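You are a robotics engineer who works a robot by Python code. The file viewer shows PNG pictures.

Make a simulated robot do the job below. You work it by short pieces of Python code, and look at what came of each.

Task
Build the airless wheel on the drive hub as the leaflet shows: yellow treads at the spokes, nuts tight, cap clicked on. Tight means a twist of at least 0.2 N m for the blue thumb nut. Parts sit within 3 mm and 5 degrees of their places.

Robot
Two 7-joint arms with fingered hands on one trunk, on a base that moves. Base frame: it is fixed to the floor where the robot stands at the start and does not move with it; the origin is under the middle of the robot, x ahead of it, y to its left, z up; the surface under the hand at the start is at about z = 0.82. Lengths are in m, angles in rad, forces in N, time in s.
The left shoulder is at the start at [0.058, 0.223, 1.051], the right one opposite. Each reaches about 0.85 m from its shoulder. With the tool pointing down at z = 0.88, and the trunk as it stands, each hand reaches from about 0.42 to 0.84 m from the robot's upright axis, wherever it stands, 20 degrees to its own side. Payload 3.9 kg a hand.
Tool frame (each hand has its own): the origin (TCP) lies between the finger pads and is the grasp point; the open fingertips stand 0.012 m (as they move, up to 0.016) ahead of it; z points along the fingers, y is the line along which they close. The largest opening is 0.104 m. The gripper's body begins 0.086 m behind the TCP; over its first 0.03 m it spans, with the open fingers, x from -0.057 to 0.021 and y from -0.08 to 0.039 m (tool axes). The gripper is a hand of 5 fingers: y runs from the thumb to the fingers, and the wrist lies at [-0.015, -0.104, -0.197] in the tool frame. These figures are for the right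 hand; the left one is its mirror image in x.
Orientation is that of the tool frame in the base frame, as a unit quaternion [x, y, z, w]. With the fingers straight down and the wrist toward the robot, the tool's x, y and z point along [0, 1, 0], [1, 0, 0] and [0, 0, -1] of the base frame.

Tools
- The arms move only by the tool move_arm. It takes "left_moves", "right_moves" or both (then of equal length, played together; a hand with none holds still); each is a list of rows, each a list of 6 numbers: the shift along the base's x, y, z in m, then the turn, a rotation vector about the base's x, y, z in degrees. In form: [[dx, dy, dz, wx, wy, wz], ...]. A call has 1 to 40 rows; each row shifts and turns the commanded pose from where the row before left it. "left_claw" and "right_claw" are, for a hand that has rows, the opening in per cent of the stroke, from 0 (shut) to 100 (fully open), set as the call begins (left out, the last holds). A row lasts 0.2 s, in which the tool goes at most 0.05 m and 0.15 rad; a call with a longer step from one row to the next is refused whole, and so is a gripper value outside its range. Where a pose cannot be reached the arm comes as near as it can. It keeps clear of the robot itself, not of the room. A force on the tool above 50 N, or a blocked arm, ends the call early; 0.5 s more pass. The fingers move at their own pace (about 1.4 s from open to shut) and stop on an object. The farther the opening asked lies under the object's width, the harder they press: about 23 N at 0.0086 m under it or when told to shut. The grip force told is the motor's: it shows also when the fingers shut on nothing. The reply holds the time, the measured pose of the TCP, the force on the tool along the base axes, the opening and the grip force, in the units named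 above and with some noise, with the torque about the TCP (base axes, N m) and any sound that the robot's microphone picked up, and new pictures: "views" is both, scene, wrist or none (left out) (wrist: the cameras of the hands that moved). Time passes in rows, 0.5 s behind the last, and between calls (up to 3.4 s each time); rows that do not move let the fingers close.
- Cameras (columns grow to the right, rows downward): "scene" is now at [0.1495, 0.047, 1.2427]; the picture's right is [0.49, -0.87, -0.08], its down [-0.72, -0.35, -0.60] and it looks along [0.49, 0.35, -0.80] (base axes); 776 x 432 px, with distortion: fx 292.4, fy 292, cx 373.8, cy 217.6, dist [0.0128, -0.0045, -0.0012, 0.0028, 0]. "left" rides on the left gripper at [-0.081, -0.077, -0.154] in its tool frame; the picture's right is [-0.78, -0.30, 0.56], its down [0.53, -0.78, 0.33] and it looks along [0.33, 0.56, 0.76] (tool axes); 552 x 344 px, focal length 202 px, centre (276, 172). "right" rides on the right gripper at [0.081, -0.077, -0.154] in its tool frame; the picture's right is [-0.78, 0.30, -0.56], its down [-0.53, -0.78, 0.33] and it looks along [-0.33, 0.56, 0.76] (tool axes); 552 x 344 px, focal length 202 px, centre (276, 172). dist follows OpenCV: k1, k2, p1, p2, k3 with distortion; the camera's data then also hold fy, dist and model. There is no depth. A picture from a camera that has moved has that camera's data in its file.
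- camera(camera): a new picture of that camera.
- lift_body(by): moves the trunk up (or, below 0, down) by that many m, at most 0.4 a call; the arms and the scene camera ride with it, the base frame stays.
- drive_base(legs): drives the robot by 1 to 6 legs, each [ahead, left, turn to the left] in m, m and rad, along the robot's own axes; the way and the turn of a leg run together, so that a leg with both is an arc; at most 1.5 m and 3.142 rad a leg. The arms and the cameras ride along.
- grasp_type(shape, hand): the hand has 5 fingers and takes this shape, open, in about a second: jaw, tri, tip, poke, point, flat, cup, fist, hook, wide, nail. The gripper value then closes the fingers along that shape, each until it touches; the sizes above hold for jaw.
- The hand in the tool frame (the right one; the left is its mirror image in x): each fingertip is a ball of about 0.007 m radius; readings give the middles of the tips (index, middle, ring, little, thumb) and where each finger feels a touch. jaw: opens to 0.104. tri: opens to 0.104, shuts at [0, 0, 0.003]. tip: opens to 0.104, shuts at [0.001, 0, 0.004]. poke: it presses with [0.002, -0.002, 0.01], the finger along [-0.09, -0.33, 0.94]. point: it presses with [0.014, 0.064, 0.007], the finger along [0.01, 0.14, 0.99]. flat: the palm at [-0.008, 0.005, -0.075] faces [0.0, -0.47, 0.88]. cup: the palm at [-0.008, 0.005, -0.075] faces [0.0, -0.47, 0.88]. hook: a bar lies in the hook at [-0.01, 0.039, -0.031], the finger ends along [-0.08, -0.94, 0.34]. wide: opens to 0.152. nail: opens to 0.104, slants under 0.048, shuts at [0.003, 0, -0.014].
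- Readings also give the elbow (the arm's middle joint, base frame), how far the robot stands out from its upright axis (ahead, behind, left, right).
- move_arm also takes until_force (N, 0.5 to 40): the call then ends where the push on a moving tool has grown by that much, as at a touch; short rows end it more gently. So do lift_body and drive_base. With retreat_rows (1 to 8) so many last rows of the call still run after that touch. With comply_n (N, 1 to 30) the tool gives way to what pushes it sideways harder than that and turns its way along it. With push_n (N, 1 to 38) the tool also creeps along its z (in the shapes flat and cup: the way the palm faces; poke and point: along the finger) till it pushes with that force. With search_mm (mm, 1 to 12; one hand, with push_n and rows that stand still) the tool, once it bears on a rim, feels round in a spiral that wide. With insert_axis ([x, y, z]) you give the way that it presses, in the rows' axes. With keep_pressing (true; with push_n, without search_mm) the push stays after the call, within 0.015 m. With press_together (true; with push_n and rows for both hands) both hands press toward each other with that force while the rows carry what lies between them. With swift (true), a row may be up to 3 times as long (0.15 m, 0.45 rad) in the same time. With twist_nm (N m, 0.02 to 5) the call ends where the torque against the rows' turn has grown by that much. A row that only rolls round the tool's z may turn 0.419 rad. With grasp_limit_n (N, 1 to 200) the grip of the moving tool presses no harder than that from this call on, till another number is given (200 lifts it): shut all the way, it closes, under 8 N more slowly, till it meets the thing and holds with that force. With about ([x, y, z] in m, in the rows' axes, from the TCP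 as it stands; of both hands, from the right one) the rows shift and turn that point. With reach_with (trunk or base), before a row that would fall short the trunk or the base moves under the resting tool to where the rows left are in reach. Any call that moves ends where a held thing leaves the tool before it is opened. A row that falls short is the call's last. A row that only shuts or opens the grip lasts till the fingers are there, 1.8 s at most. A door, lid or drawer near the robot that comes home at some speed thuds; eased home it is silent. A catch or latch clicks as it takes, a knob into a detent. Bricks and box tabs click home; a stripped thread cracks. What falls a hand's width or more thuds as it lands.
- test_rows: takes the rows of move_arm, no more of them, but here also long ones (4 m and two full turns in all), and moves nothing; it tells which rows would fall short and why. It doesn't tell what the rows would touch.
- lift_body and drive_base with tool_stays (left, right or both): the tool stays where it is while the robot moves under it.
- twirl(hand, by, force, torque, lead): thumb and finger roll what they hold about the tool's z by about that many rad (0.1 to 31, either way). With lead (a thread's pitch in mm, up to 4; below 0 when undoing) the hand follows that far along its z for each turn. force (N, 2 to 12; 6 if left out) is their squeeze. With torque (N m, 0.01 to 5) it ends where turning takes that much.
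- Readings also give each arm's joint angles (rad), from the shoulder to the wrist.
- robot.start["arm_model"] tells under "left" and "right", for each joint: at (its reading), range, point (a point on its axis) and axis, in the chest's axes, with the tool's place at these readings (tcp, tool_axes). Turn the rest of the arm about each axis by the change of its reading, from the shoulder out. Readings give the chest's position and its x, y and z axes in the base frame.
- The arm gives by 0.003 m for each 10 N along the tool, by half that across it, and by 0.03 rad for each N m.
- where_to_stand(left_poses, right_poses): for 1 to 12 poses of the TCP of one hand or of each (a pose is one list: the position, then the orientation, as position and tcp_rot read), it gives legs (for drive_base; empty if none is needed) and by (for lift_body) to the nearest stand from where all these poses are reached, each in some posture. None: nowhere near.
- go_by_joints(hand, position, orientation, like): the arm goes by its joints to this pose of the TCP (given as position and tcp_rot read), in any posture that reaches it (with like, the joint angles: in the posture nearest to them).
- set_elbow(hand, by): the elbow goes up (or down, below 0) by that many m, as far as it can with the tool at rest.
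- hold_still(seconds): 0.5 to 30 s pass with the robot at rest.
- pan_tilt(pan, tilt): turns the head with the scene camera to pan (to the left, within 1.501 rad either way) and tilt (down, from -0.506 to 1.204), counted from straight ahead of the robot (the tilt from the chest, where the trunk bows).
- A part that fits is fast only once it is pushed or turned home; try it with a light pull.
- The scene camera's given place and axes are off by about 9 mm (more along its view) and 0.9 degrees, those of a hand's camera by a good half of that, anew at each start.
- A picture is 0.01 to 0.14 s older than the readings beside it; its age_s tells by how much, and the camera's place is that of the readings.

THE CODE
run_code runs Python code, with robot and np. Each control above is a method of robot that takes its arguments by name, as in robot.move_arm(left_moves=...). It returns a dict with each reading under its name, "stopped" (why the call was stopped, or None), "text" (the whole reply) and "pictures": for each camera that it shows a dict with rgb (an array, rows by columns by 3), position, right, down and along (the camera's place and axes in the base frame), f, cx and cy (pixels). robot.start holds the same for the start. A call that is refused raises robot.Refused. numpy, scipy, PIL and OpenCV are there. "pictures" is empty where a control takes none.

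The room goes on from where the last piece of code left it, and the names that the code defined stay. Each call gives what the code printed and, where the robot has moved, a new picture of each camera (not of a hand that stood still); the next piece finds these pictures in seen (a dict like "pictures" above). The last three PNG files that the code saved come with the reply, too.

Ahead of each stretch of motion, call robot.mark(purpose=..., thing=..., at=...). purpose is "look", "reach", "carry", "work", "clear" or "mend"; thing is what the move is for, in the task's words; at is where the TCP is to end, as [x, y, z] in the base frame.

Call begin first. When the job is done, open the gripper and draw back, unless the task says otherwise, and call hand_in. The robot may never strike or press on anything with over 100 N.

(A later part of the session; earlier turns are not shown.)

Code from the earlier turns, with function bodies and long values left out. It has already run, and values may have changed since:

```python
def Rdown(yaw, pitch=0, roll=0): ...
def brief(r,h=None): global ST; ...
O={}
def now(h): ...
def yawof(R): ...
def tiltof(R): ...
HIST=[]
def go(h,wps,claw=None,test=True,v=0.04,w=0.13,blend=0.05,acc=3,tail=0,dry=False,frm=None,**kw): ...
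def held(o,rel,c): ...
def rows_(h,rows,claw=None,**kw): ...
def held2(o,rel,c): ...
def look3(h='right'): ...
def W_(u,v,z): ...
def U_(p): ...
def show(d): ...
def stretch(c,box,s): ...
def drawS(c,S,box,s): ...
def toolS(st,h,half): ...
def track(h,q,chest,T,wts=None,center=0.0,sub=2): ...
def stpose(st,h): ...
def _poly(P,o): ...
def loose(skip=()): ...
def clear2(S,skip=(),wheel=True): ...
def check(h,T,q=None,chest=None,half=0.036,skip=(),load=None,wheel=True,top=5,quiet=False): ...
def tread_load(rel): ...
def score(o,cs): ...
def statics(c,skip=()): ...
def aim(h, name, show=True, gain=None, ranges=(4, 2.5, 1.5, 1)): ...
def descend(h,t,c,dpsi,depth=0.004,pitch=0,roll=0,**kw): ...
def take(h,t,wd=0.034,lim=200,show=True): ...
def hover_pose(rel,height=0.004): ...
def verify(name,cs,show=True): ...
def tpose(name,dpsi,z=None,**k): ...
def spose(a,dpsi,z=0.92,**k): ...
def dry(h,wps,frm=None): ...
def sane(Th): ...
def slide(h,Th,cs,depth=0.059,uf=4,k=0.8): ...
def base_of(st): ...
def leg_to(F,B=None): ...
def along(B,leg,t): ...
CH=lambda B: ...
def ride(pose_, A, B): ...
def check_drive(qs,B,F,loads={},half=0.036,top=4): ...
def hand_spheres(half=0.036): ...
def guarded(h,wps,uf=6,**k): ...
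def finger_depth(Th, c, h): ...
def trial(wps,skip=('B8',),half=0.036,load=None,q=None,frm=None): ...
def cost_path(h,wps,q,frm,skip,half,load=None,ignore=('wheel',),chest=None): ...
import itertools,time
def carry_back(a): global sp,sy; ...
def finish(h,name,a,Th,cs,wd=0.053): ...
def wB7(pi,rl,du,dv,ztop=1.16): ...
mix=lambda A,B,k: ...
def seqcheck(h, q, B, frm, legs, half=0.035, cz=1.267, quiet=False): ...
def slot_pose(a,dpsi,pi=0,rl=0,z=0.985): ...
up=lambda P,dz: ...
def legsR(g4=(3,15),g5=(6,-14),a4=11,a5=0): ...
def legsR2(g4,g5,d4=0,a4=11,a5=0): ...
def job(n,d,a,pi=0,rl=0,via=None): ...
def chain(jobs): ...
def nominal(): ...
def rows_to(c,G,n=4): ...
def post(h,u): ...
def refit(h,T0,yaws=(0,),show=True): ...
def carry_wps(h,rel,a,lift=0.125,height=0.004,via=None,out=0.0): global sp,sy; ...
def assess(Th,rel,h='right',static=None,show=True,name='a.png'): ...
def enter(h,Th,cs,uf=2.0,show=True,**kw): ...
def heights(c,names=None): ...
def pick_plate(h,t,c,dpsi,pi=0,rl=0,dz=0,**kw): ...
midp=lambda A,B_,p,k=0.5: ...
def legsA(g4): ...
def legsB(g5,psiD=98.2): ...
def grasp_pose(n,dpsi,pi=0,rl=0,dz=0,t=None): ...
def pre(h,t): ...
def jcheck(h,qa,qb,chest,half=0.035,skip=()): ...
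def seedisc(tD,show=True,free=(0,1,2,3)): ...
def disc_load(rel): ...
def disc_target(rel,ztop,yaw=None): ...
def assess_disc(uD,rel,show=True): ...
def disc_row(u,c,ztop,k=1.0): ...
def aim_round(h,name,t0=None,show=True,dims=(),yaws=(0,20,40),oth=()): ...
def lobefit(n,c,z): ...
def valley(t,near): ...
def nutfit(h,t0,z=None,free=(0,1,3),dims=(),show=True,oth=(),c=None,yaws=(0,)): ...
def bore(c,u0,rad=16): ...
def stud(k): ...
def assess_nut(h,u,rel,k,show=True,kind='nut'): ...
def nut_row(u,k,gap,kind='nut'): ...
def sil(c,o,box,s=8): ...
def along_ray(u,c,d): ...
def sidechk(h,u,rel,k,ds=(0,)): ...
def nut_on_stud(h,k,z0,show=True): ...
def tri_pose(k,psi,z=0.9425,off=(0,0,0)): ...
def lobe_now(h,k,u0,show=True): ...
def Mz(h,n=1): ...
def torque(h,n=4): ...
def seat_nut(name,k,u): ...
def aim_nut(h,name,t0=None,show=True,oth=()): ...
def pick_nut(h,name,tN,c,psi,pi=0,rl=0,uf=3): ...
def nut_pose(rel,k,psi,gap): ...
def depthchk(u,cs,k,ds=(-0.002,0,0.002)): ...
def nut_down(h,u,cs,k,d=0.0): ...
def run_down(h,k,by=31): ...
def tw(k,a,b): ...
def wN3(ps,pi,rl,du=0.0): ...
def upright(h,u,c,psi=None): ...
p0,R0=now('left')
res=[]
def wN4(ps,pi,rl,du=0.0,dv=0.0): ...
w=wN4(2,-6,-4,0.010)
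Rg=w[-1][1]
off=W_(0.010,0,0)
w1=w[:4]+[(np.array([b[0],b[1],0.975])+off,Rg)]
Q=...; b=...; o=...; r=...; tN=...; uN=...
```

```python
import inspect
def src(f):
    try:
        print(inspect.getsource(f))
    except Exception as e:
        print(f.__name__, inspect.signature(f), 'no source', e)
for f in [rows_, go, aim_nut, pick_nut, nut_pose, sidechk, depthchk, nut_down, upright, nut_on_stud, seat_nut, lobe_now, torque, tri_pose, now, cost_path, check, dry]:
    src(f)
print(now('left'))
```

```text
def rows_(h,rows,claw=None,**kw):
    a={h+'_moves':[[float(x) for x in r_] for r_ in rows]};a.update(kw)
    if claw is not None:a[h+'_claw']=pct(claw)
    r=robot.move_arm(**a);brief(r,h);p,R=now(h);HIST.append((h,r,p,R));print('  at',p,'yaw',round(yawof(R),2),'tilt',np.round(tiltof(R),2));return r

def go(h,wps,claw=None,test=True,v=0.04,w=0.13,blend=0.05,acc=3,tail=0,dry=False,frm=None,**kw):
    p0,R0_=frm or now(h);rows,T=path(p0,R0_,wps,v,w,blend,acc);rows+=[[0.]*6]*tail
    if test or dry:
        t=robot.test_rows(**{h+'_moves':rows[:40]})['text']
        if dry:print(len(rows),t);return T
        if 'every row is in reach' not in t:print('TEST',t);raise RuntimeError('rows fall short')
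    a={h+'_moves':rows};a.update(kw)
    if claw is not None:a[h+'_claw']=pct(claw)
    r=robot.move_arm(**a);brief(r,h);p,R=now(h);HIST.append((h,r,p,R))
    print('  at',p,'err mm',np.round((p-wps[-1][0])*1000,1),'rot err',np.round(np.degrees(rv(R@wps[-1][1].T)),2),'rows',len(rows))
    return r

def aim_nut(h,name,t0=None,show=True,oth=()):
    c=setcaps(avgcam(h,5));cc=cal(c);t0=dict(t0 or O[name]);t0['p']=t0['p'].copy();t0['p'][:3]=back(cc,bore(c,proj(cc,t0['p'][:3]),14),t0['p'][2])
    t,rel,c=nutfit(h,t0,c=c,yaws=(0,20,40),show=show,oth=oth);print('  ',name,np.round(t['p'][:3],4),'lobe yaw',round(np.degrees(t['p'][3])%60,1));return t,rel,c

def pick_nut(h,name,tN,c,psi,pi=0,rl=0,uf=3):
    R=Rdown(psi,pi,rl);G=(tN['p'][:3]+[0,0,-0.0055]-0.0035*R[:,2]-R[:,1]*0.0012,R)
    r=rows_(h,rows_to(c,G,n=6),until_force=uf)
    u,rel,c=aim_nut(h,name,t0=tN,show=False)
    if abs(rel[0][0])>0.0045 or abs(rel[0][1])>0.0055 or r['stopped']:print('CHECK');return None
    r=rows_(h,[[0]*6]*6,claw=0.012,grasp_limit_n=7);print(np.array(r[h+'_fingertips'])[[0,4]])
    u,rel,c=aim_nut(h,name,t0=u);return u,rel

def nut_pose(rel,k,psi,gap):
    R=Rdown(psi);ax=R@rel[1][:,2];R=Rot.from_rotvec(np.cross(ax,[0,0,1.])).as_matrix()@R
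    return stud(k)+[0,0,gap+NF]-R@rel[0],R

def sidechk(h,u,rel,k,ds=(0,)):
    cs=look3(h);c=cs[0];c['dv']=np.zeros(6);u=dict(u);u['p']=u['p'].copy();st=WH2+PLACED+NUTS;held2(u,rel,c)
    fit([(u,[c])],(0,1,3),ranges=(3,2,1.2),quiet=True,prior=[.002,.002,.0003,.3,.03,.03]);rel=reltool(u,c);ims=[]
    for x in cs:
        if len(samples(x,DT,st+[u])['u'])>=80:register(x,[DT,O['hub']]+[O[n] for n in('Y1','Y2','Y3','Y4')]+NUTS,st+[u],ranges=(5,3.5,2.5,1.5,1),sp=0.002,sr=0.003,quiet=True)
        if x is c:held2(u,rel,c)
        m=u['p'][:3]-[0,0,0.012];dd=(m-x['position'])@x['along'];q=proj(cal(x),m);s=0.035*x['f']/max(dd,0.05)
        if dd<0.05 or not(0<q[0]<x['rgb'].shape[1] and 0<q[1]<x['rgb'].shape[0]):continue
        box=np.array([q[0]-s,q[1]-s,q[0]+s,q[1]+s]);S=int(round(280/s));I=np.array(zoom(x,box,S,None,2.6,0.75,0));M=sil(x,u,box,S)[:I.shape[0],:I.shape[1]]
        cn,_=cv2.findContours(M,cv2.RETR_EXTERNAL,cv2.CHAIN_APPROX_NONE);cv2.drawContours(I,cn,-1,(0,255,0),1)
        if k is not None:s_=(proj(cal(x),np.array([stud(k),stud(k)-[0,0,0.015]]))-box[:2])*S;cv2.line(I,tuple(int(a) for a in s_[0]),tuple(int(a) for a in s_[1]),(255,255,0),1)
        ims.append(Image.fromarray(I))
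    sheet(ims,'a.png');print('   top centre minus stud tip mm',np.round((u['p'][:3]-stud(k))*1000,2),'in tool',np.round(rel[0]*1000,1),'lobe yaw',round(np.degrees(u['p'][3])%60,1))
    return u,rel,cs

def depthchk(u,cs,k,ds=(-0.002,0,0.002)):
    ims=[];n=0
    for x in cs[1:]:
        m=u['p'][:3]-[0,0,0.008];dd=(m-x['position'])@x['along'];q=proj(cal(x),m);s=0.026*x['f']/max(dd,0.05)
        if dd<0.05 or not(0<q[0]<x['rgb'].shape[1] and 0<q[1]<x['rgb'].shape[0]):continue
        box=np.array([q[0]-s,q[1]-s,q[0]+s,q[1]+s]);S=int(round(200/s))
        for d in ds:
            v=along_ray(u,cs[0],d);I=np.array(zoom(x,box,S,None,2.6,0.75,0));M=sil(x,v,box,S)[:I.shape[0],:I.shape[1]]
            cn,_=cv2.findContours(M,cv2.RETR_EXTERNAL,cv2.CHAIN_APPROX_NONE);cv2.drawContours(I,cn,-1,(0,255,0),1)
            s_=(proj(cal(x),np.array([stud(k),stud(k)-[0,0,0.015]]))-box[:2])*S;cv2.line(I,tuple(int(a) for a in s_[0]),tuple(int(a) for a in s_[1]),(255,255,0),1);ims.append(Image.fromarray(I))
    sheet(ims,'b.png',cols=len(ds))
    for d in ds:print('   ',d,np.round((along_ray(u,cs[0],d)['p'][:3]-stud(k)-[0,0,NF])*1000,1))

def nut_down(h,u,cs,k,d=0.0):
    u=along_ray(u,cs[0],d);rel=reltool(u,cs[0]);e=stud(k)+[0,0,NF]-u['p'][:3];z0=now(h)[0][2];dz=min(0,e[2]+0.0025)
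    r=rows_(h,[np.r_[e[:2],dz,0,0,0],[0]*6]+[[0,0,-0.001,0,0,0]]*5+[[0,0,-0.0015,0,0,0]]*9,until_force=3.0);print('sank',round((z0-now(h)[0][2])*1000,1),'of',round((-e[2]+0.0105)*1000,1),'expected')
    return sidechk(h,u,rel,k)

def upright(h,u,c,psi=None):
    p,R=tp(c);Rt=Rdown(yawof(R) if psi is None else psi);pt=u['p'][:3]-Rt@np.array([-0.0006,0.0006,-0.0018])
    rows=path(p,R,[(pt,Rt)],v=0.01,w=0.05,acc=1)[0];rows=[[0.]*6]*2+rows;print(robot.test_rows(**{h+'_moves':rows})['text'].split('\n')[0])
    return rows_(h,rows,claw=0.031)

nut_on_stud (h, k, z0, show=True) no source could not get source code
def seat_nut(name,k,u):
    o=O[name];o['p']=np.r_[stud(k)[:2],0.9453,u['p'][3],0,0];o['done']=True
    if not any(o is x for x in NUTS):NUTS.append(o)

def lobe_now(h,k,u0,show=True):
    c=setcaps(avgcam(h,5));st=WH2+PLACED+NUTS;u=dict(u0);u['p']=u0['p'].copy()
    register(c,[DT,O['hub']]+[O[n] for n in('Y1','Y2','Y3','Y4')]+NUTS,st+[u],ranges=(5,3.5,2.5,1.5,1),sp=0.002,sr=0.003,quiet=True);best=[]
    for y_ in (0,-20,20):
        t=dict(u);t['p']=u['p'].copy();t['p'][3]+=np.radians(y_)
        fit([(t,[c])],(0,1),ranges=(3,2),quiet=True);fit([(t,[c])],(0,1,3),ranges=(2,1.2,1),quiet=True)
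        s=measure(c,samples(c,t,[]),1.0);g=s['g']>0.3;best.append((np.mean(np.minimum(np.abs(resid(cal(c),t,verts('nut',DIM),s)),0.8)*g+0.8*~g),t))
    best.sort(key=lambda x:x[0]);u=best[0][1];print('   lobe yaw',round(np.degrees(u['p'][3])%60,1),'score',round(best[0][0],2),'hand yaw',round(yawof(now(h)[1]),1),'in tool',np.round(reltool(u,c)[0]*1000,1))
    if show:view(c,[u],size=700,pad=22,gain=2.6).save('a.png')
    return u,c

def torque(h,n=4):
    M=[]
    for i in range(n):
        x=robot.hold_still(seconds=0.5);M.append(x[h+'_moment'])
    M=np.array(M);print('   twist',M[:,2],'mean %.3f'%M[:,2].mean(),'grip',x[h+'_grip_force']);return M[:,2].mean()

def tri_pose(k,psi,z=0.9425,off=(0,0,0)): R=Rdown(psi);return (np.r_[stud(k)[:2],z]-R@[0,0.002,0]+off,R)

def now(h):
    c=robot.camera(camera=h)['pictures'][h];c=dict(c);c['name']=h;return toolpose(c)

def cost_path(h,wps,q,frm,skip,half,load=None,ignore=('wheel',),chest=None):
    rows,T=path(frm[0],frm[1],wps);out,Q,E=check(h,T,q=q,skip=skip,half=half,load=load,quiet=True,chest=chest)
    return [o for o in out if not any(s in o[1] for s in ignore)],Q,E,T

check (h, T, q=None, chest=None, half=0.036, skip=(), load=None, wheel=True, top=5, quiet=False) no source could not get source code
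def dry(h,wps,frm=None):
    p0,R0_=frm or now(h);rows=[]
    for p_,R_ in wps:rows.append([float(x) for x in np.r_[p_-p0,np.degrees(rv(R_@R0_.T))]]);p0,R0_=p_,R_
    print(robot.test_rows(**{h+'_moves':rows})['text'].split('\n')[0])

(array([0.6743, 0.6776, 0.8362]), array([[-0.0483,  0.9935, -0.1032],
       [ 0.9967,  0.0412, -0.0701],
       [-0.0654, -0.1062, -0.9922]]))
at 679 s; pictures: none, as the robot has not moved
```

```python
uN,relN,c=aim_nut('left','N4',t0=uN)
p,R=now('left');print(p,yawof(R),tiltof(R))
r=HIST[-1][1];print(np.array(r['left_fingertips']),r.get('left_joints'))
print([k for k in r.keys()])
print(off,b)
```

```text
in tool [-0.8 -2.2  1. ] axis in tool (deg) [-3.7 -6.1] lobe-hand 18.0 score 0.2 {}
   N4 [0.6721 0.6766 0.8355] lobe yaw 20.4
[0.6743 0.6776 0.8362] 2.374512133728341 [-4.0182  5.9342]
[[ 0.0005  0.0245  0.0044]
 [ 0.0092 -0.0043 -0.0474]
 [ 0.0249 -0.007  -0.055 ]
 [ 0.0367 -0.0073 -0.0618]
 [-0.0004 -0.0267  0.0028]] None
['stopped', 'text', 't', 'left_position', 'left_tcp_rot', 'left_contact_force', 'left_moment', 'left_gripper_width', 'left_grip_force', 'left_shape', 'left_fingertips', 'left_joint angles', 'left_elbow', 'right_position', 'right_tcp_rot', 'right_contact_force', 'right_moment', 'right_gripper_width', 'right_grip_force', 'right_shape', 'right_fingertips', 'right_joint angles', 'right_elbow', "left joints allow a turn about the tool's z of", 'trunk travel left (down, up)', 'robot x, y, heading', 'stands out', 'chest position', 'chest axes', 'head pan, tilt', 'pictures']
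[0.0099 0.0014 0.    ] [0.6735 0.6767 0.8345]
at 679 s; pictures: a.png
```

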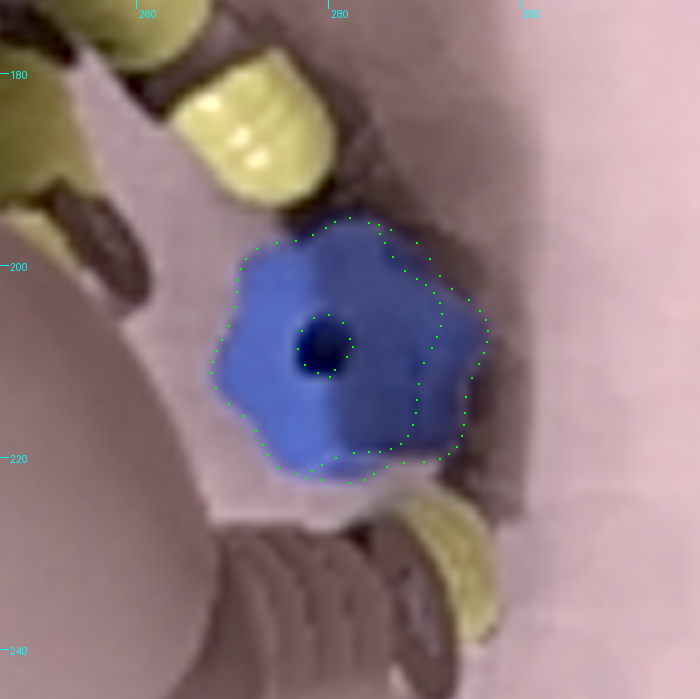

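```python
q=np.array(HIST[-1][1]['left_joint angles']);print(q)
p,R=now('left')
for pit in (-6,-4,-3,-2):
    Rg_=Rdown(2,pit,-4);G=(np.array([0.6735,0.6770,0.8338]),Rg_)
    dry('left',[G])
    out,Q,E,T=cost_path('left',[G],q,(p,R),('N4','table'),0.02)
    print(pit,out[:4],np.round(Q[-1],2))
print(robot.start['arm_model']['left'] if False else '')
```

```text
[ 1.422  1.267 -2.149  1.477  1.011 -0.414  1.054]
every row is in reach
-6 [(0, 'tip-table', 1), (13, 'hand-panel', 1), (15, 'arm-panel', 1), (15, 'hand-leaflet', 1)] [ 1.41  1.26 -2.15  1.47  1.01 -0.39  1.06]
every row is in reach
-4 [(1, 'tip-table', 1), (8, 'hand-leaflet', 1), (13, 'hand-panel', 0), (16, 'arm-panel', 0)] [ 1.38  1.28 -2.12  1.49  0.88 -0.38  1.16]
every row is in reach
-3 [(1, 'tip-table', 2), (5, 'hand-leaflet', 2), (13, 'hand-panel', 1), (15, 'arm-leaflet', 2)] [ 1.36  1.29 -2.1   1.5   0.82 -0.38  1.22]
every row is in reach
-2 [(1, 'hand-leaflet', 2), (2, 'tip-table', 2), (13, 'hand-panel', 2), (14, 'arm-leaflet', 2)] [ 1.34  1.29 -2.08  1.51  0.75 -0.38  1.27]
at 679 s; pictures: scene
```

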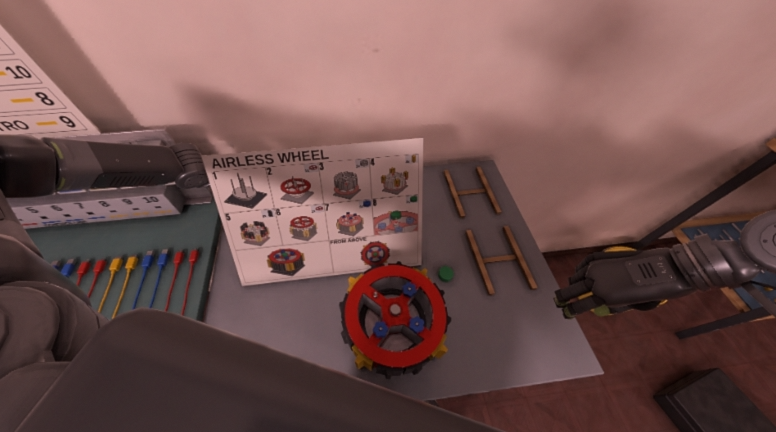

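```python
robot.mark(purpose='reach',thing='blue thumb nut',at=[0.6735,0.677,0.834])
r=rows_('left',[[-0.0004,-0.0003,-0.001,0,0,0],[-0.0004,-0.0002,-0.001,0,0,0]]+[[0]*6]*6,claw=0.012,grasp_limit_n=7)
print(np.array(r['left_fingertips'])[[0,4]])
uN,relN,c=aim_nut('left','N4',t0=uN)
```

```text
t 680.7 stopped None base [0.1111, 0.3176, -0.29] chest [0.085, 0.3299, 1.2695]
left p [0.6741, 0.6785, 0.8342] F [1.1, 1.7, 4.0] M [-0.02, -0.09, 0.02] w 0.0215 gf 7.1 q [1.415, 1.265, -2.145, 1.477, 0.997, -0.41, 1.068]
   left_mean force : [0.78, 0.78, 3.21]
   left_touch : [[-0.0016, 0.0158, 0.0066], None, None, None, [-0.0005, -0.0124, 0.0018]]
   right_mean force : [0.15, -0.03, -0.14]
   left joints allow a turn about the tool's z of : [0.0, -2.269]
  at [0.6754 0.676  0.8352] yaw 2.45 tilt [-4.02  5.75]
[[-0.0008  0.0179  0.0047]
 [-0.0001 -0.0166  0.0026]]
   in tool [-1.2  0.4 -0.3] axis in tool (deg) [-3.8 -5.9] lobe-hand 15.7 score 0.29 {}
   N4 [0.6759 0.6748 0.8355] lobe yaw 18.2
at 681 s; pictures: scene, left, a.png
```

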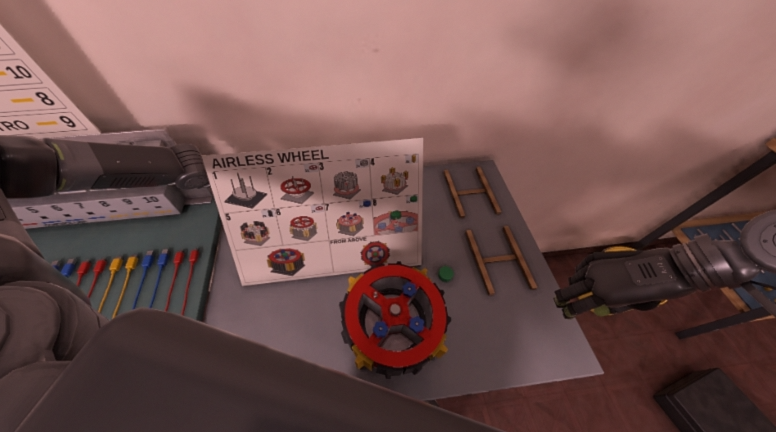

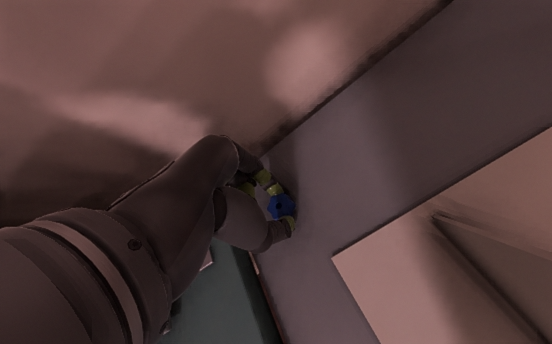

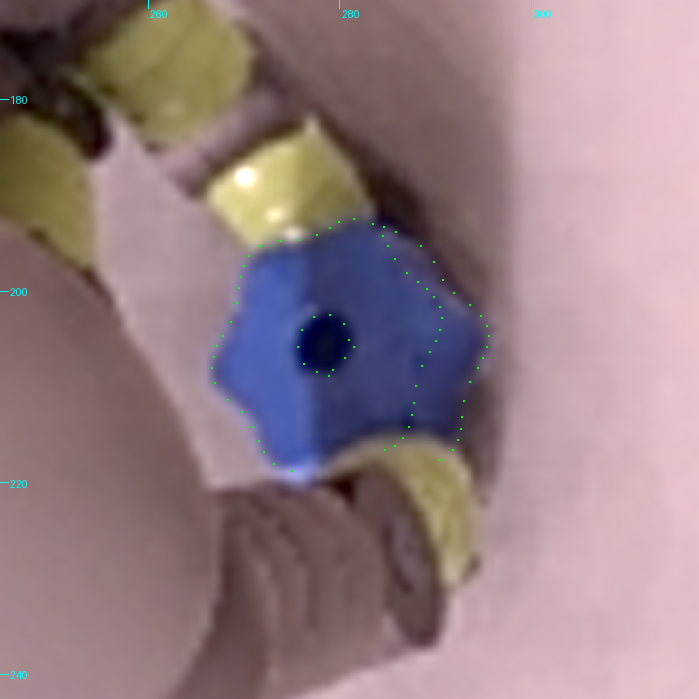

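```python
r=HIST[-1][1];q=np.array(r['left_joint angles']);p,R=now('left');print(p,stud(0))
for psi in (-20,-60,-90,-110,-140,-170):
    G=nut_pose(relN,0,psi,0.012)
    wps=[(p+[0,0,0.015],R),(np.r_[(p+off)[:2],0.93],R),(np.r_[(p+off)[:2],1.14],R)]
    mid=(np.r_[(p[:2]*0.35+G[0][:2]*0.65),1.15],Rdown(psi*0.6))
    wps+=[mid,(G[0]+[0,0,0.08],G[1]),G]
    out,Q,E,T=cost_path('left',wps,q,(p,R),('N4','table'),0.02,ignore=())
    print(psi,len(T),out[:5],np.round(Q[-1],2),np.round(np.array(Q).min(0),2),np.round(np.array(Q).max(0),2))
    dry('left',wps)
```

```text
[0.6754 0.676  0.8352] [0.3691 0.3199 0.9445]
-20 26 [(3, 'tip-table', 0), (4, 'tip-wheel', 25), (11, 'arm-leaflet', 2), (14, 'hand-panel', 0), (15, 'hand-leaflet', 0)] [ 0.71  0.5  -1.24  2.48  0.41 -1.99  1.43] [ 0.71  0.47 -2.14  1.48  0.41 -1.99  0.61] [ 2.09  1.52 -1.19  2.48  1.38 -0.41  1.72]
left hand would fall short: row 4, 5, 6 (row 4: joint 4 at its end (1 is at the shoulder); short by 0.045 m and 0.035 rad; no clear posture reaches the last pose from here; it does with the base 0.0 m ahead and 0.1 to the left; it does with the tool turned by [0.087, 0.244, -0.017] rad about the base axes; with reach_with the robot looks for a place from which the rows are in reach)
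-60 26 [(3, 'tip-table', 0), (7, 'tip-wheel', 25), (11, 'arm-leaflet', 2), (14, 'hand-panel', 0), (15, 'hand-leaflet', 0)] [ 0.86  0.79 -1.26  2.46  0.79 -1.37  0.79] [ 0.86  0.77 -2.14  1.48  0.79 -1.41  0.59] [ 2.09  1.55 -1.26  2.46  1.46 -0.41  1.07]
left hand would fall short: row 4, 5, 6 (row 4: joint 4 at its end (1 is at the shoulder); short by 0.013 m and 0.017 rad; no clear posture reaches the last pose from here; it does with the base 0.0 m ahead and 0.1 to the left; it does with the tool turned by [0.227, 0.122, -0.017] rad about the base axes; with reach_with the robot looks for a place from which the rows are in reach)
-90 26 [(3, 'tip-table', 0), (11, 'arm-leaflet', 2), (13, 'tip-wheel', 25), (14, 'hand-panel', 0), (15, 'hand-leaflet', 0)] [ 1.54  0.84 -1.94  2.41  1.1  -0.8   0.43] [ 1.42  0.84 -2.14  1.48  1.   -1.25  0.36] [ 2.08  1.56 -1.78  2.48  1.6  -0.41  1.07]
every row is in reach
-110 28 [(3, 'tip-table', 0), (11, 'arm-leaflet', 2), (13, 'tip-wheel', 27), (14, 'hand-panel', 0), (15, 'hand-leaflet', 0)] [ 1.63  0.78 -2.    2.31  1.47 -0.72 -0.14] [ 1.42  0.78 -2.14  1.48  1.   -1.24 -0.15] [ 2.07  1.56 -1.78  2.42  1.77 -0.41  1.07]
every row is in reach
-140 32 [(3, 'tip-table', 0), (11, 'arm-leaflet', 2), (13, 'tip-wheel', 31), (14, 'hand-panel', 0), (15, 'hand-leaflet', 0)] [ 1.61  0.67 -1.95  2.16  1.87 -0.9  -0.85] [ 1.42  0.67 -2.14  1.48  1.   -1.24 -0.85] [ 2.05  1.56 -1.79  2.29  2.06 -0.41  1.07]
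every row is in reach
-170 36 [(3, 'tip-table', 0), (11, 'arm-leaflet', 2), (13, 'tip-wheel', 35), (14, 'hand-panel', 0), (15, 'hand-leaflet', 0)] [ 1.6   0.52 -1.92  2.04  2.01 -1.14 -1.33] [ 1.42  0.52 -2.14  1.48  1.   -1.23 -1.33] [ 2.04  1.55 -1.78  2.17  2.22 -0.41  1.07]
every row is in reach
at 681 s; pictures: scene
```

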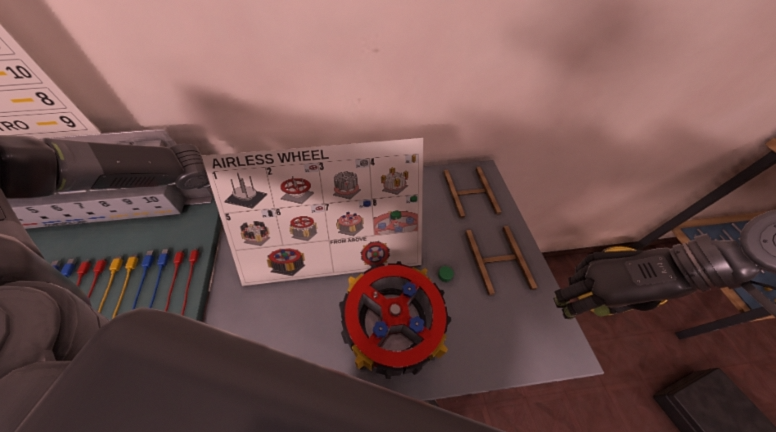

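```python
robot.mark(purpose='carry',thing='blue thumb nut',at=[0.369,0.320,0.972])
r=rows_('left',[[0,0,0.003,0,0,0],[0.0005,0,0.005,0,0,0],[0.0005,0,0.007,0,0,0],[0.001,0,0.007,0,0,0]])
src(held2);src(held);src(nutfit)
cs=look3('left');c=cs[0]
u=dict(uN);u['p']=uN['p'].copy();held2(u,relN,c)
u2,rel2,c=nutfit('left',u,c=c,yaws=(0,),show=True)
print(u2['p'],rel2[0])
```

```text
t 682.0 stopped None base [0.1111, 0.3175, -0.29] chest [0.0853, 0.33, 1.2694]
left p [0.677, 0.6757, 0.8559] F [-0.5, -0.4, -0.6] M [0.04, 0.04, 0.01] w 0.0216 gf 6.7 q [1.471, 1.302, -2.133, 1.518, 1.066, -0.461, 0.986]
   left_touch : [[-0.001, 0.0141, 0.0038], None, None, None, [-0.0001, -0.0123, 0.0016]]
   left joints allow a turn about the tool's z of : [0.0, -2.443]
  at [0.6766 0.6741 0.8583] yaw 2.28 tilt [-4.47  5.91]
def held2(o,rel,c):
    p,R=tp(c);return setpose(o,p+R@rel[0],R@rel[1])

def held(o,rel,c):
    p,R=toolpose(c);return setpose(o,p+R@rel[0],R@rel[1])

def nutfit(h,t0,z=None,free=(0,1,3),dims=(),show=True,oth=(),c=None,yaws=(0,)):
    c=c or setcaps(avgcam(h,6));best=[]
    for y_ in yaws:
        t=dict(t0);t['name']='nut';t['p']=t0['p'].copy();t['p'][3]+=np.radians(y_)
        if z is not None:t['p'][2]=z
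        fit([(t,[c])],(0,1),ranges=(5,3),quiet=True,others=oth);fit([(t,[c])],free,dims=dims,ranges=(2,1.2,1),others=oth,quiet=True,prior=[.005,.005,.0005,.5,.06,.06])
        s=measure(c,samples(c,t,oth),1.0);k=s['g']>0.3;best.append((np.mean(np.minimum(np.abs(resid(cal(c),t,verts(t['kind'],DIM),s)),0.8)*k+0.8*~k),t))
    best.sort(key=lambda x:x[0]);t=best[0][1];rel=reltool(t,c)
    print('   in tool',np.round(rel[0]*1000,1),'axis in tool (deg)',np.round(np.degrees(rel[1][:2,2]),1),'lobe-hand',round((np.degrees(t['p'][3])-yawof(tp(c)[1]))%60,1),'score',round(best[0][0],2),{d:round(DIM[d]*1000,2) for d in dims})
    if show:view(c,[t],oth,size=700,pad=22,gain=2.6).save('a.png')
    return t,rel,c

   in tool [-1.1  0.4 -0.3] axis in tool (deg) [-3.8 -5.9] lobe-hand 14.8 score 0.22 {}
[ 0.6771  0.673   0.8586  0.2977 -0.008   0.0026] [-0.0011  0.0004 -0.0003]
at 682 s; pictures: scene, left, a.png
```

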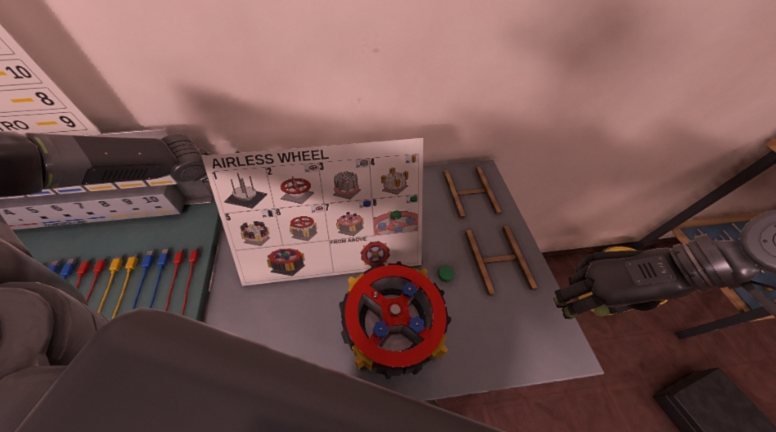

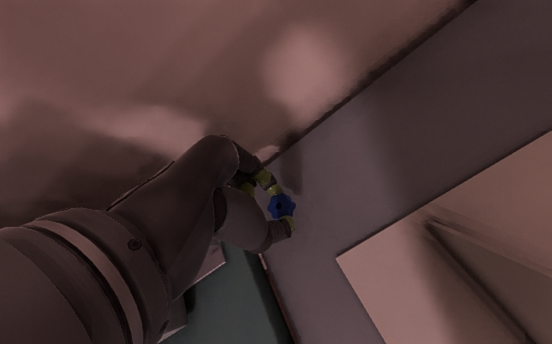

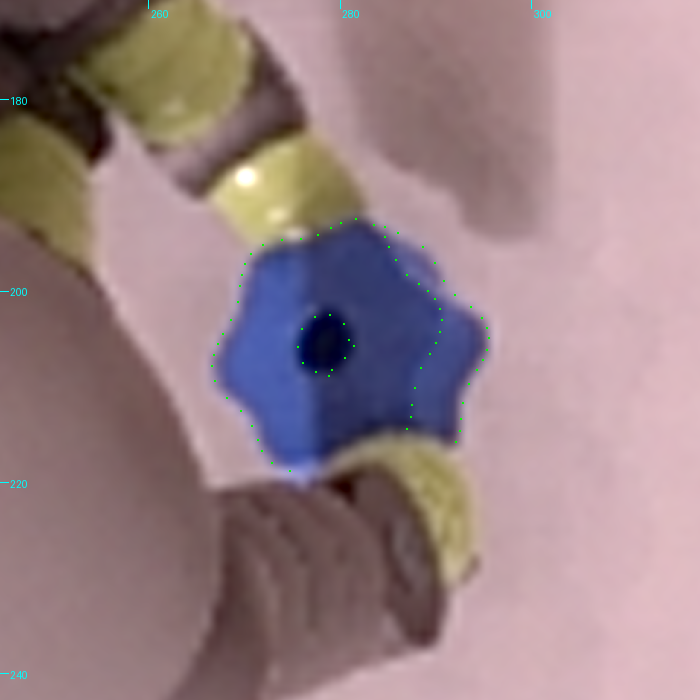

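```python
uN,relN=u2,rel2
r=HIST[-1][1];q=np.array(r['left_joint angles']);p,R=now('left')
G=nut_pose(relN,0,-110,0.010)
x0=np.array([0.6754,0.676,0])+off
wps=[(np.r_[x0[:2],0.93],R),(np.r_[x0[:2],1.14],R)]
mid=(np.r_[(p[:2]*0.35+G[0][:2]*0.65),1.15],Rdown(-70))
wps+=[mid,(G[0]+[0,0,0.07],G[1]),G]
out,Q,E,T=cost_path('left',wps,q,(p,R),('N4','table'),0.02,ignore=());print(out,len(T))
robot.mark(purpose='carry',thing='blue thumb nut',at=[float(x) for x in G[0]])
r=go('left',wps,v=0.035,tail=1)
uN,relN,cs=sidechk('left',uN,relN,0);depthchk(uN,cs,0)
```

```text
[(11, 'tip-wheel', 27), (12, 'arm-leaflet', 1), (12, 'hand-leaflet', 2), (13, 'hand-panel', 3), (18, 'arm-panel', 0), (20, 'hand-wall', 4), (25, 'tip-table', 0), (32, 'hand-wheel', 27), (32, 'tip-wall', 4), (35, 'tip-leaflet', 0), (39, 'hand-bench', 0), (46, 'hand-table', 0), (50, 'tip-bench', 0), (65, 'tip-panel', 4), (111, 'arm-wall', 4), (165, 'arm-bench', 0), (188, 'arm-wheel', 27), (200, 'arm-table', 0)] 28
t 688.9 stopped None base [0.1111, 0.3175, -0.29] chest [0.0851, 0.3276, 1.274]
left p [0.3709, 0.3227, 0.9673] F [0.7, 0.0, -0.5] M [0.0, -0.01, -0.05] w 0.0231 gf 6.9 q [1.555, 0.805, -1.953, 2.302, 1.438, -0.756, -0.154]
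   left_touch : [[-0.001, 0.0125, 0.0035], None, None, None, [-0.0012, -0.0122, 0.0018]]
   left joints allow a turn about the tool's z of : [3.491, -0.524]
  at [0.371  0.3224 0.9686] err mm [ 0.7  2.5 -1.1] rot err [ 0.06 -0.17 -0.19] rows 29
   top centre minus stud tip mm [ 0.85  2.59 25.7 ] in tool [-1.4 -0.  -0.2] lobe yaw 28.1
    -0.002 [ 0.4  3.6 12.2]
    0 [ 0.9  2.6 10.2]
    0.002 [1.3 1.6 8.2]
at 689 s; pictures: scene, left, a.png, b.png
```

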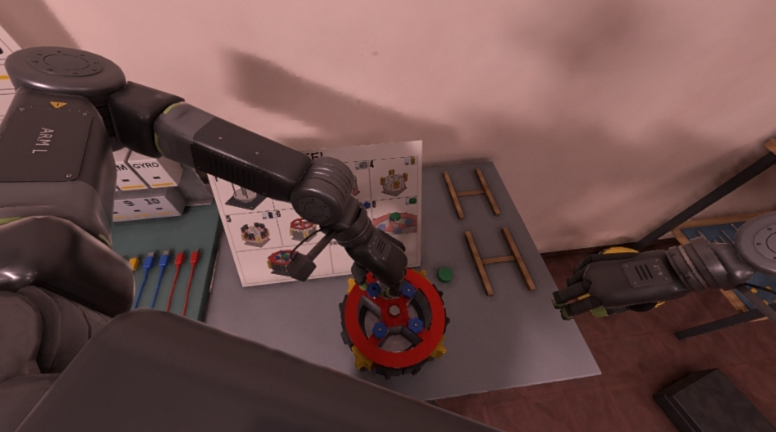

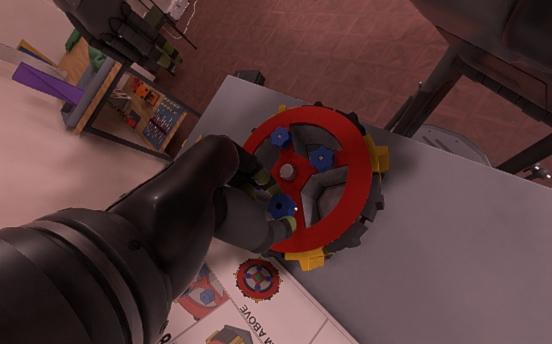

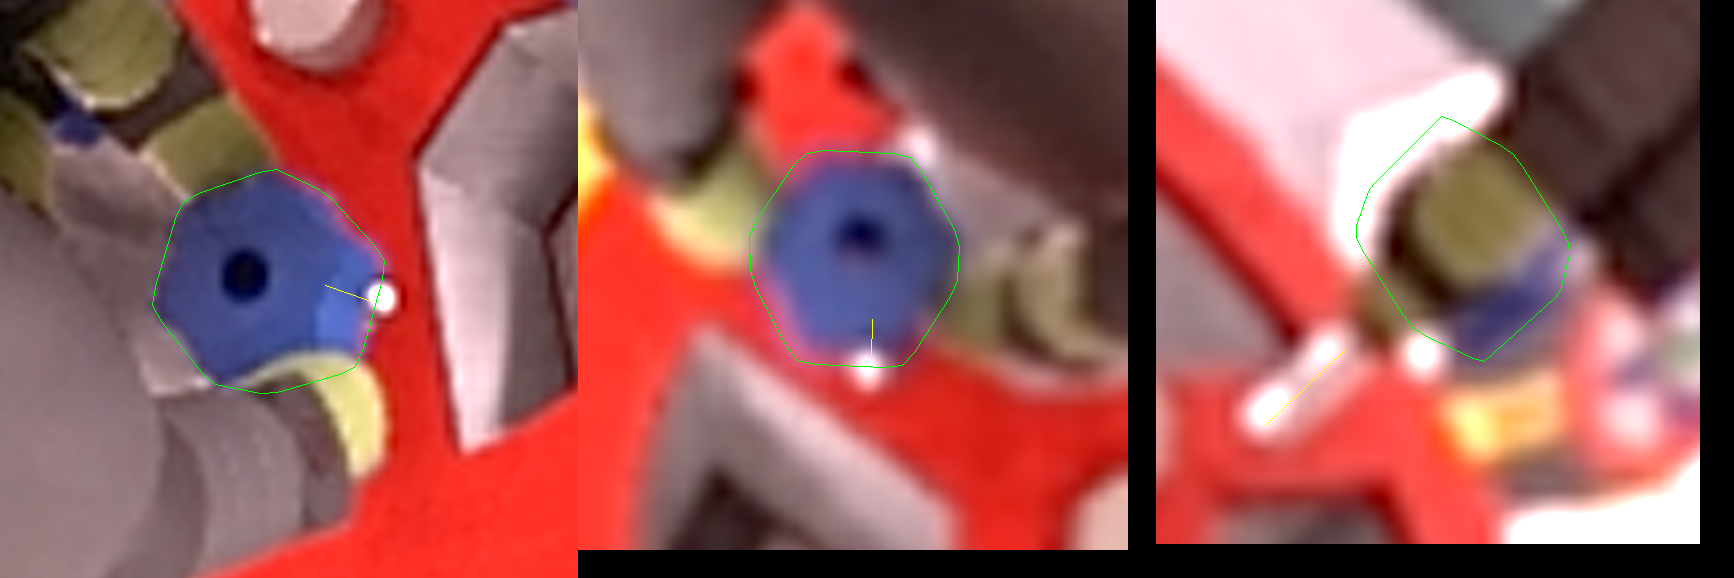

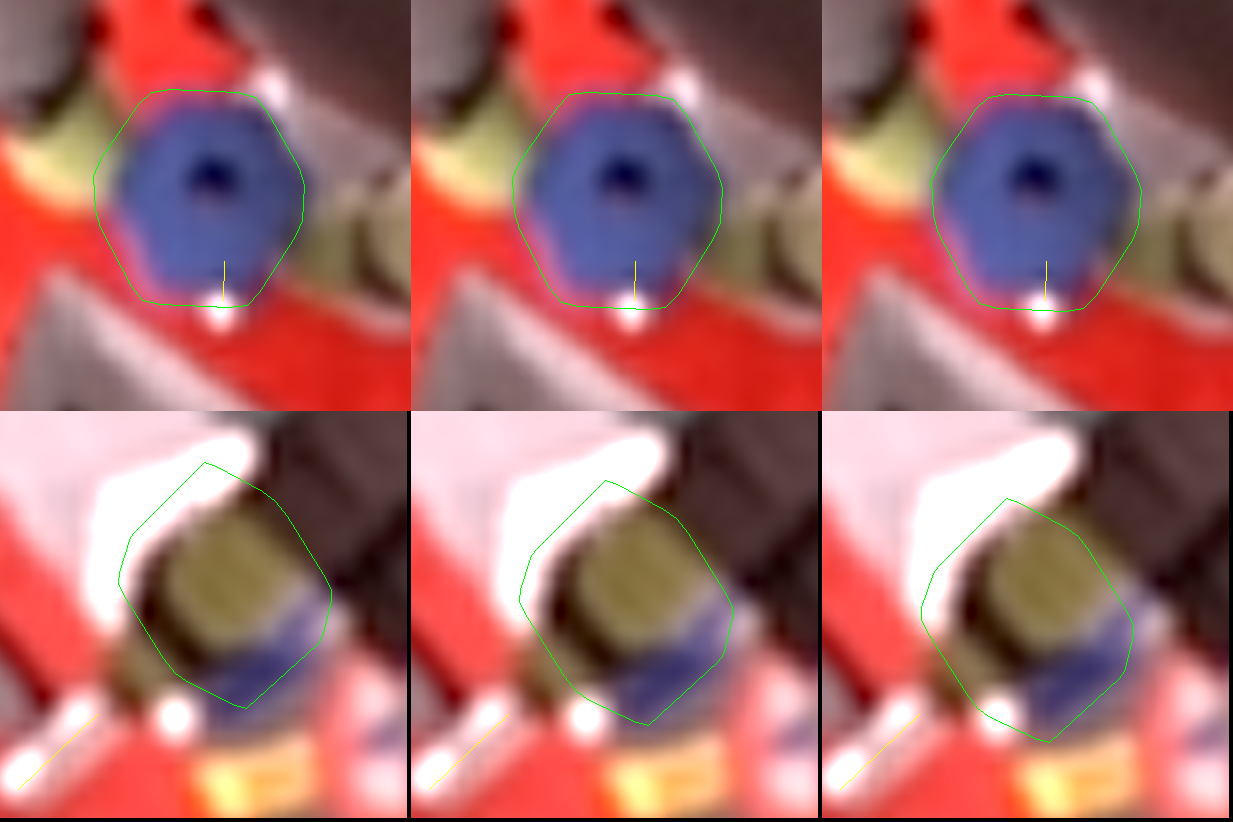

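```python
uN,relN,cs=nut_down('left',uN,cs,0,0.001)
```

```text
t 692.3 stopped stopped in row 14 (left hand): the force on the tool changed by as much as was asked; the commanded pose now lies on the row's line, as far along as the tool got base [0.1111, 0.3175, -0.29] chest [0.0858, 0.3279, 1.2743]
left p [0.3698, 0.3201, 0.9467] F [0.1, -0.1, 1.9] M [-0.05, 0.02, 0.03] w 0.0237 gf 7.2 q [1.524, 0.78, -1.991, 2.276, 1.381, -0.719, -0.138]
   left_touch : [[-0.0008, 0.0123, 0.003], None, None, None, [-0.0002, -0.0114, 0.0022]]
   left joints allow a turn about the tool's z of : [3.491, -0.873]
   stopped in row 14 (left hand) : the force on the tool changed by as much as was asked; the commanded pose now lies on the row's line, as far along as the tool got
  at [0.3695 0.3202 0.9481] yaw -110.23 tilt [6.77 1.35]
sank 20.4 of 19.7 expected
   top centre minus stud tip mm [-0.3  -0.15  4.4 ] in tool [-0.8  0.6  0.7] lobe yaw 27.0
at 692 s; pictures: scene, left, a.png
```

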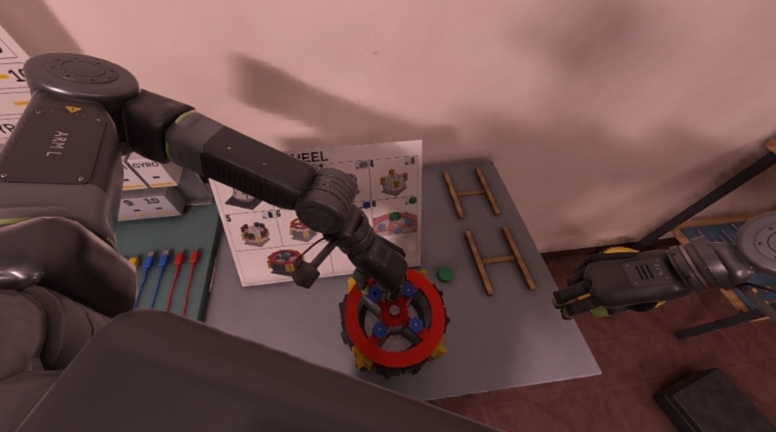

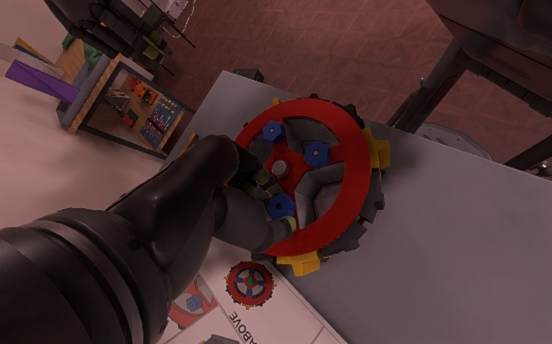

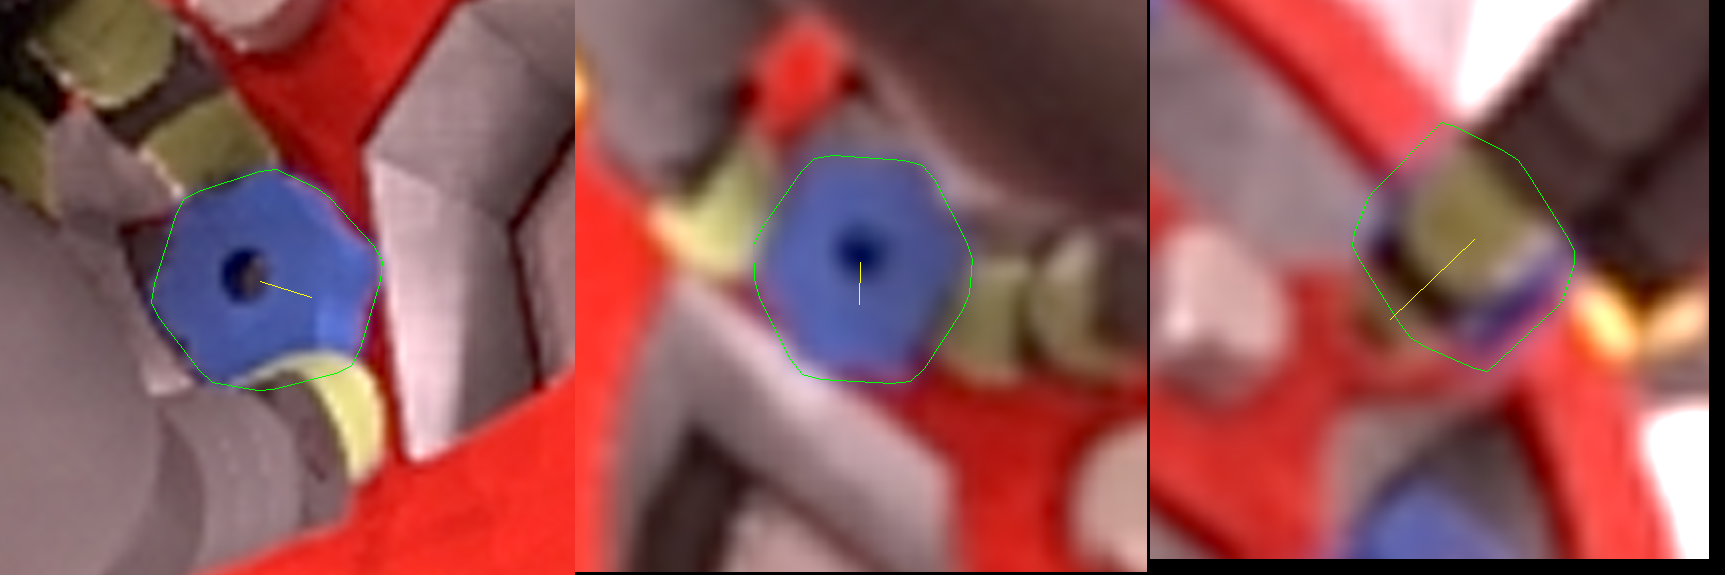

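```python
robot.mark(purpose='work',thing='blue thumb nut',at=[0.369,0.320,0.9435])
uN['p'][2]=stud(0)[2]+0.005
r=upright('left',uN,cs[0])
r=robot.twirl(hand='left',by=19.3,force=6,lead=1.4);brief(r,'left');print(r['text'][:300]);HIST.append(('left',r)+tuple(now('left')))
res=nut_on_stud('left',0,0.001);print(res if not isinstance(res,tuple) else [type(x) for x in res])
```

```text
every row is in reach
t 694.4 stopped None base [0.1111, 0.3176, -0.29] chest [0.0858, 0.3282, 1.2743]
left p [0.3684, 0.3201, 0.9453] F [0.3, -0.1, -0.1] M [0.01, 0.0, 0.03] w 0.0277 gf 0.0 q [1.478, 0.864, -1.995, 2.311, 1.3, -0.621, -0.187]
   left joints allow a turn about the tool's z of : [3.84, -0.698]
  at [0.3694 0.3207 0.9467] yaw -110.26 tilt [0.28 0.18]
Traceback (most recent call last):
  File "code211", line 4, in <module>
    r=robot.twirl(hand='left',by=19.3,force=6,lead=1.4);brief(r,'left');print(r['text'][:300]);HIST.append(('left',r)+tuple(now('left')))
Refused: the controller broke the call off; the robot may have moved
at 746 s; pictures: scene, left
```

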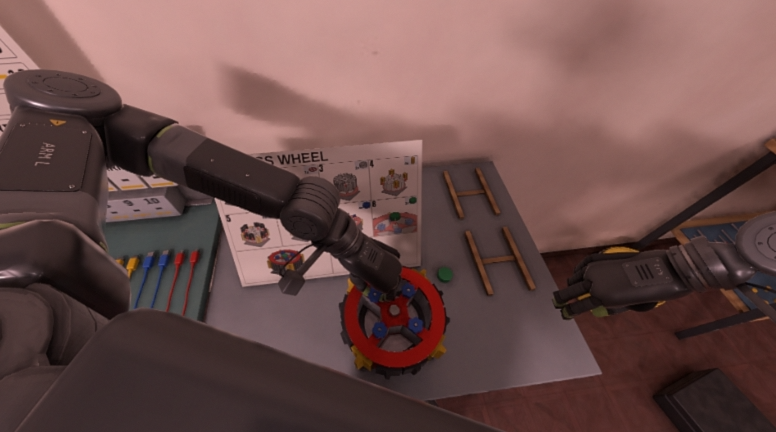

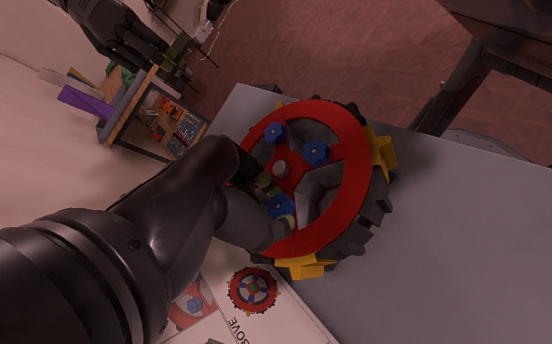

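```python
r=robot.hold_still(seconds=0.5);brief(r,'left');print(r['text'])
HIST.append(('left',r)+tuple(now('left')))
res=nut_on_stud('left',0,0.001);print(type(res))
```

```text
t 747.0 stopped None base [0.1111, 0.3175, -0.29] chest [0.0859, 0.3277, 1.2743]
left p [0.3693, 0.3197, 0.9428] F [-0.1, -0.7, 0.1] M [0.0, -0.03, -0.02] w 0.0168 gf 6.5 q [1.47, 0.864, -1.997, 2.302, 1.302, -0.611, -0.199]
   left_mean force : [-0.03, -1.38, 0.42]
   left_touch : [[-0.0007, 0.0123, 0.0039], None, None, None, [-0.0003, -0.0128, 0.0025]]
   right_mean force : [0.34, -0.1, 0.26]
t: 747.0
left_position: [0.3693, 0.3197, 0.9428]
left_tcp_rot: [0.984, -0.176, -0.004, 0.001]
left_contact_force: [-0.1, -0.7, 0.1]
left_mean force: [-0.03, -1.38, 0.42]
left_moment: [0.0, -0.03, -0.02]
left_gripper_width: 0.0168
left_grip_force: 6.5
left_shape: tip
left_fingertips: [[-0.0013, 0.0129, 0.0033], [0.0093, -0.0011, -0.0587], [0.0246, -0.0058, -0.0642], [0.0368, -0.0051, -0.0705], [0.0001, -0.0162, 0.0021]]
left_touch: [[-0.0007, 0.0123, 0.0039], -, -, -, [-0.0003, -0.0128, 0.0025]]
left_joint angles: [1.47, 0.864, -1.997, 2.302, 1.302, -0.611, -0.199]
left_elbow: [0.4687, 0.6943, 1.2427]
right_position: [0.3272, -0.0148, 0.9986]
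right_tcp_rot: [0.015, 1.0, 0.002, 0.002]
right_contact_force: [0.1, -0.8, 0.1]
right_mean force: [0.34, -0.1, 0.26]
right_moment: [-0.01, 0.03, 0.0]
right_gripper_width: 0.0363
right_grip_force: 0.1
right_shape: tri
right_fingertips: [[0.0094, 0.0246, 0.0043], [-0.008, 0.0252, 0.0039], [-0.025, -0.0078, -0.0543], [-0.0367, -0.008, -0.0622], [0.0008, -0.0257, 0.003]]
right_joint angles: [1.326, 1.335, -1.559, 2.039, 2.049, -1.152, -1.306]
right_elbow: [0.0596, -0.2218, 1.2493]
trunk travel left (down, up): [-0.387, 0.004]
robot x, y, heading: [0.1111, 0.3175, -0.29]
stands out: [0.395, 0.304, 0.532, 0.605]
chest position: [0.0859, 0.3277, 1.2743]
chest axes: [[0.9585, -0.2851, -0.0009], [0.2851, 0.9585, 0.001], [0.0005, -0.0012, 1.0]]
head pan, tilt: [0.298, 0.949]
   top minus stud tip mm [   0.     0.  -941.5] lobe yaw 0.0 score 0.8 in tool [ -0.7   0.  942.1]
<class 'tuple'>
at 747 s; pictures: scene, a.png
```

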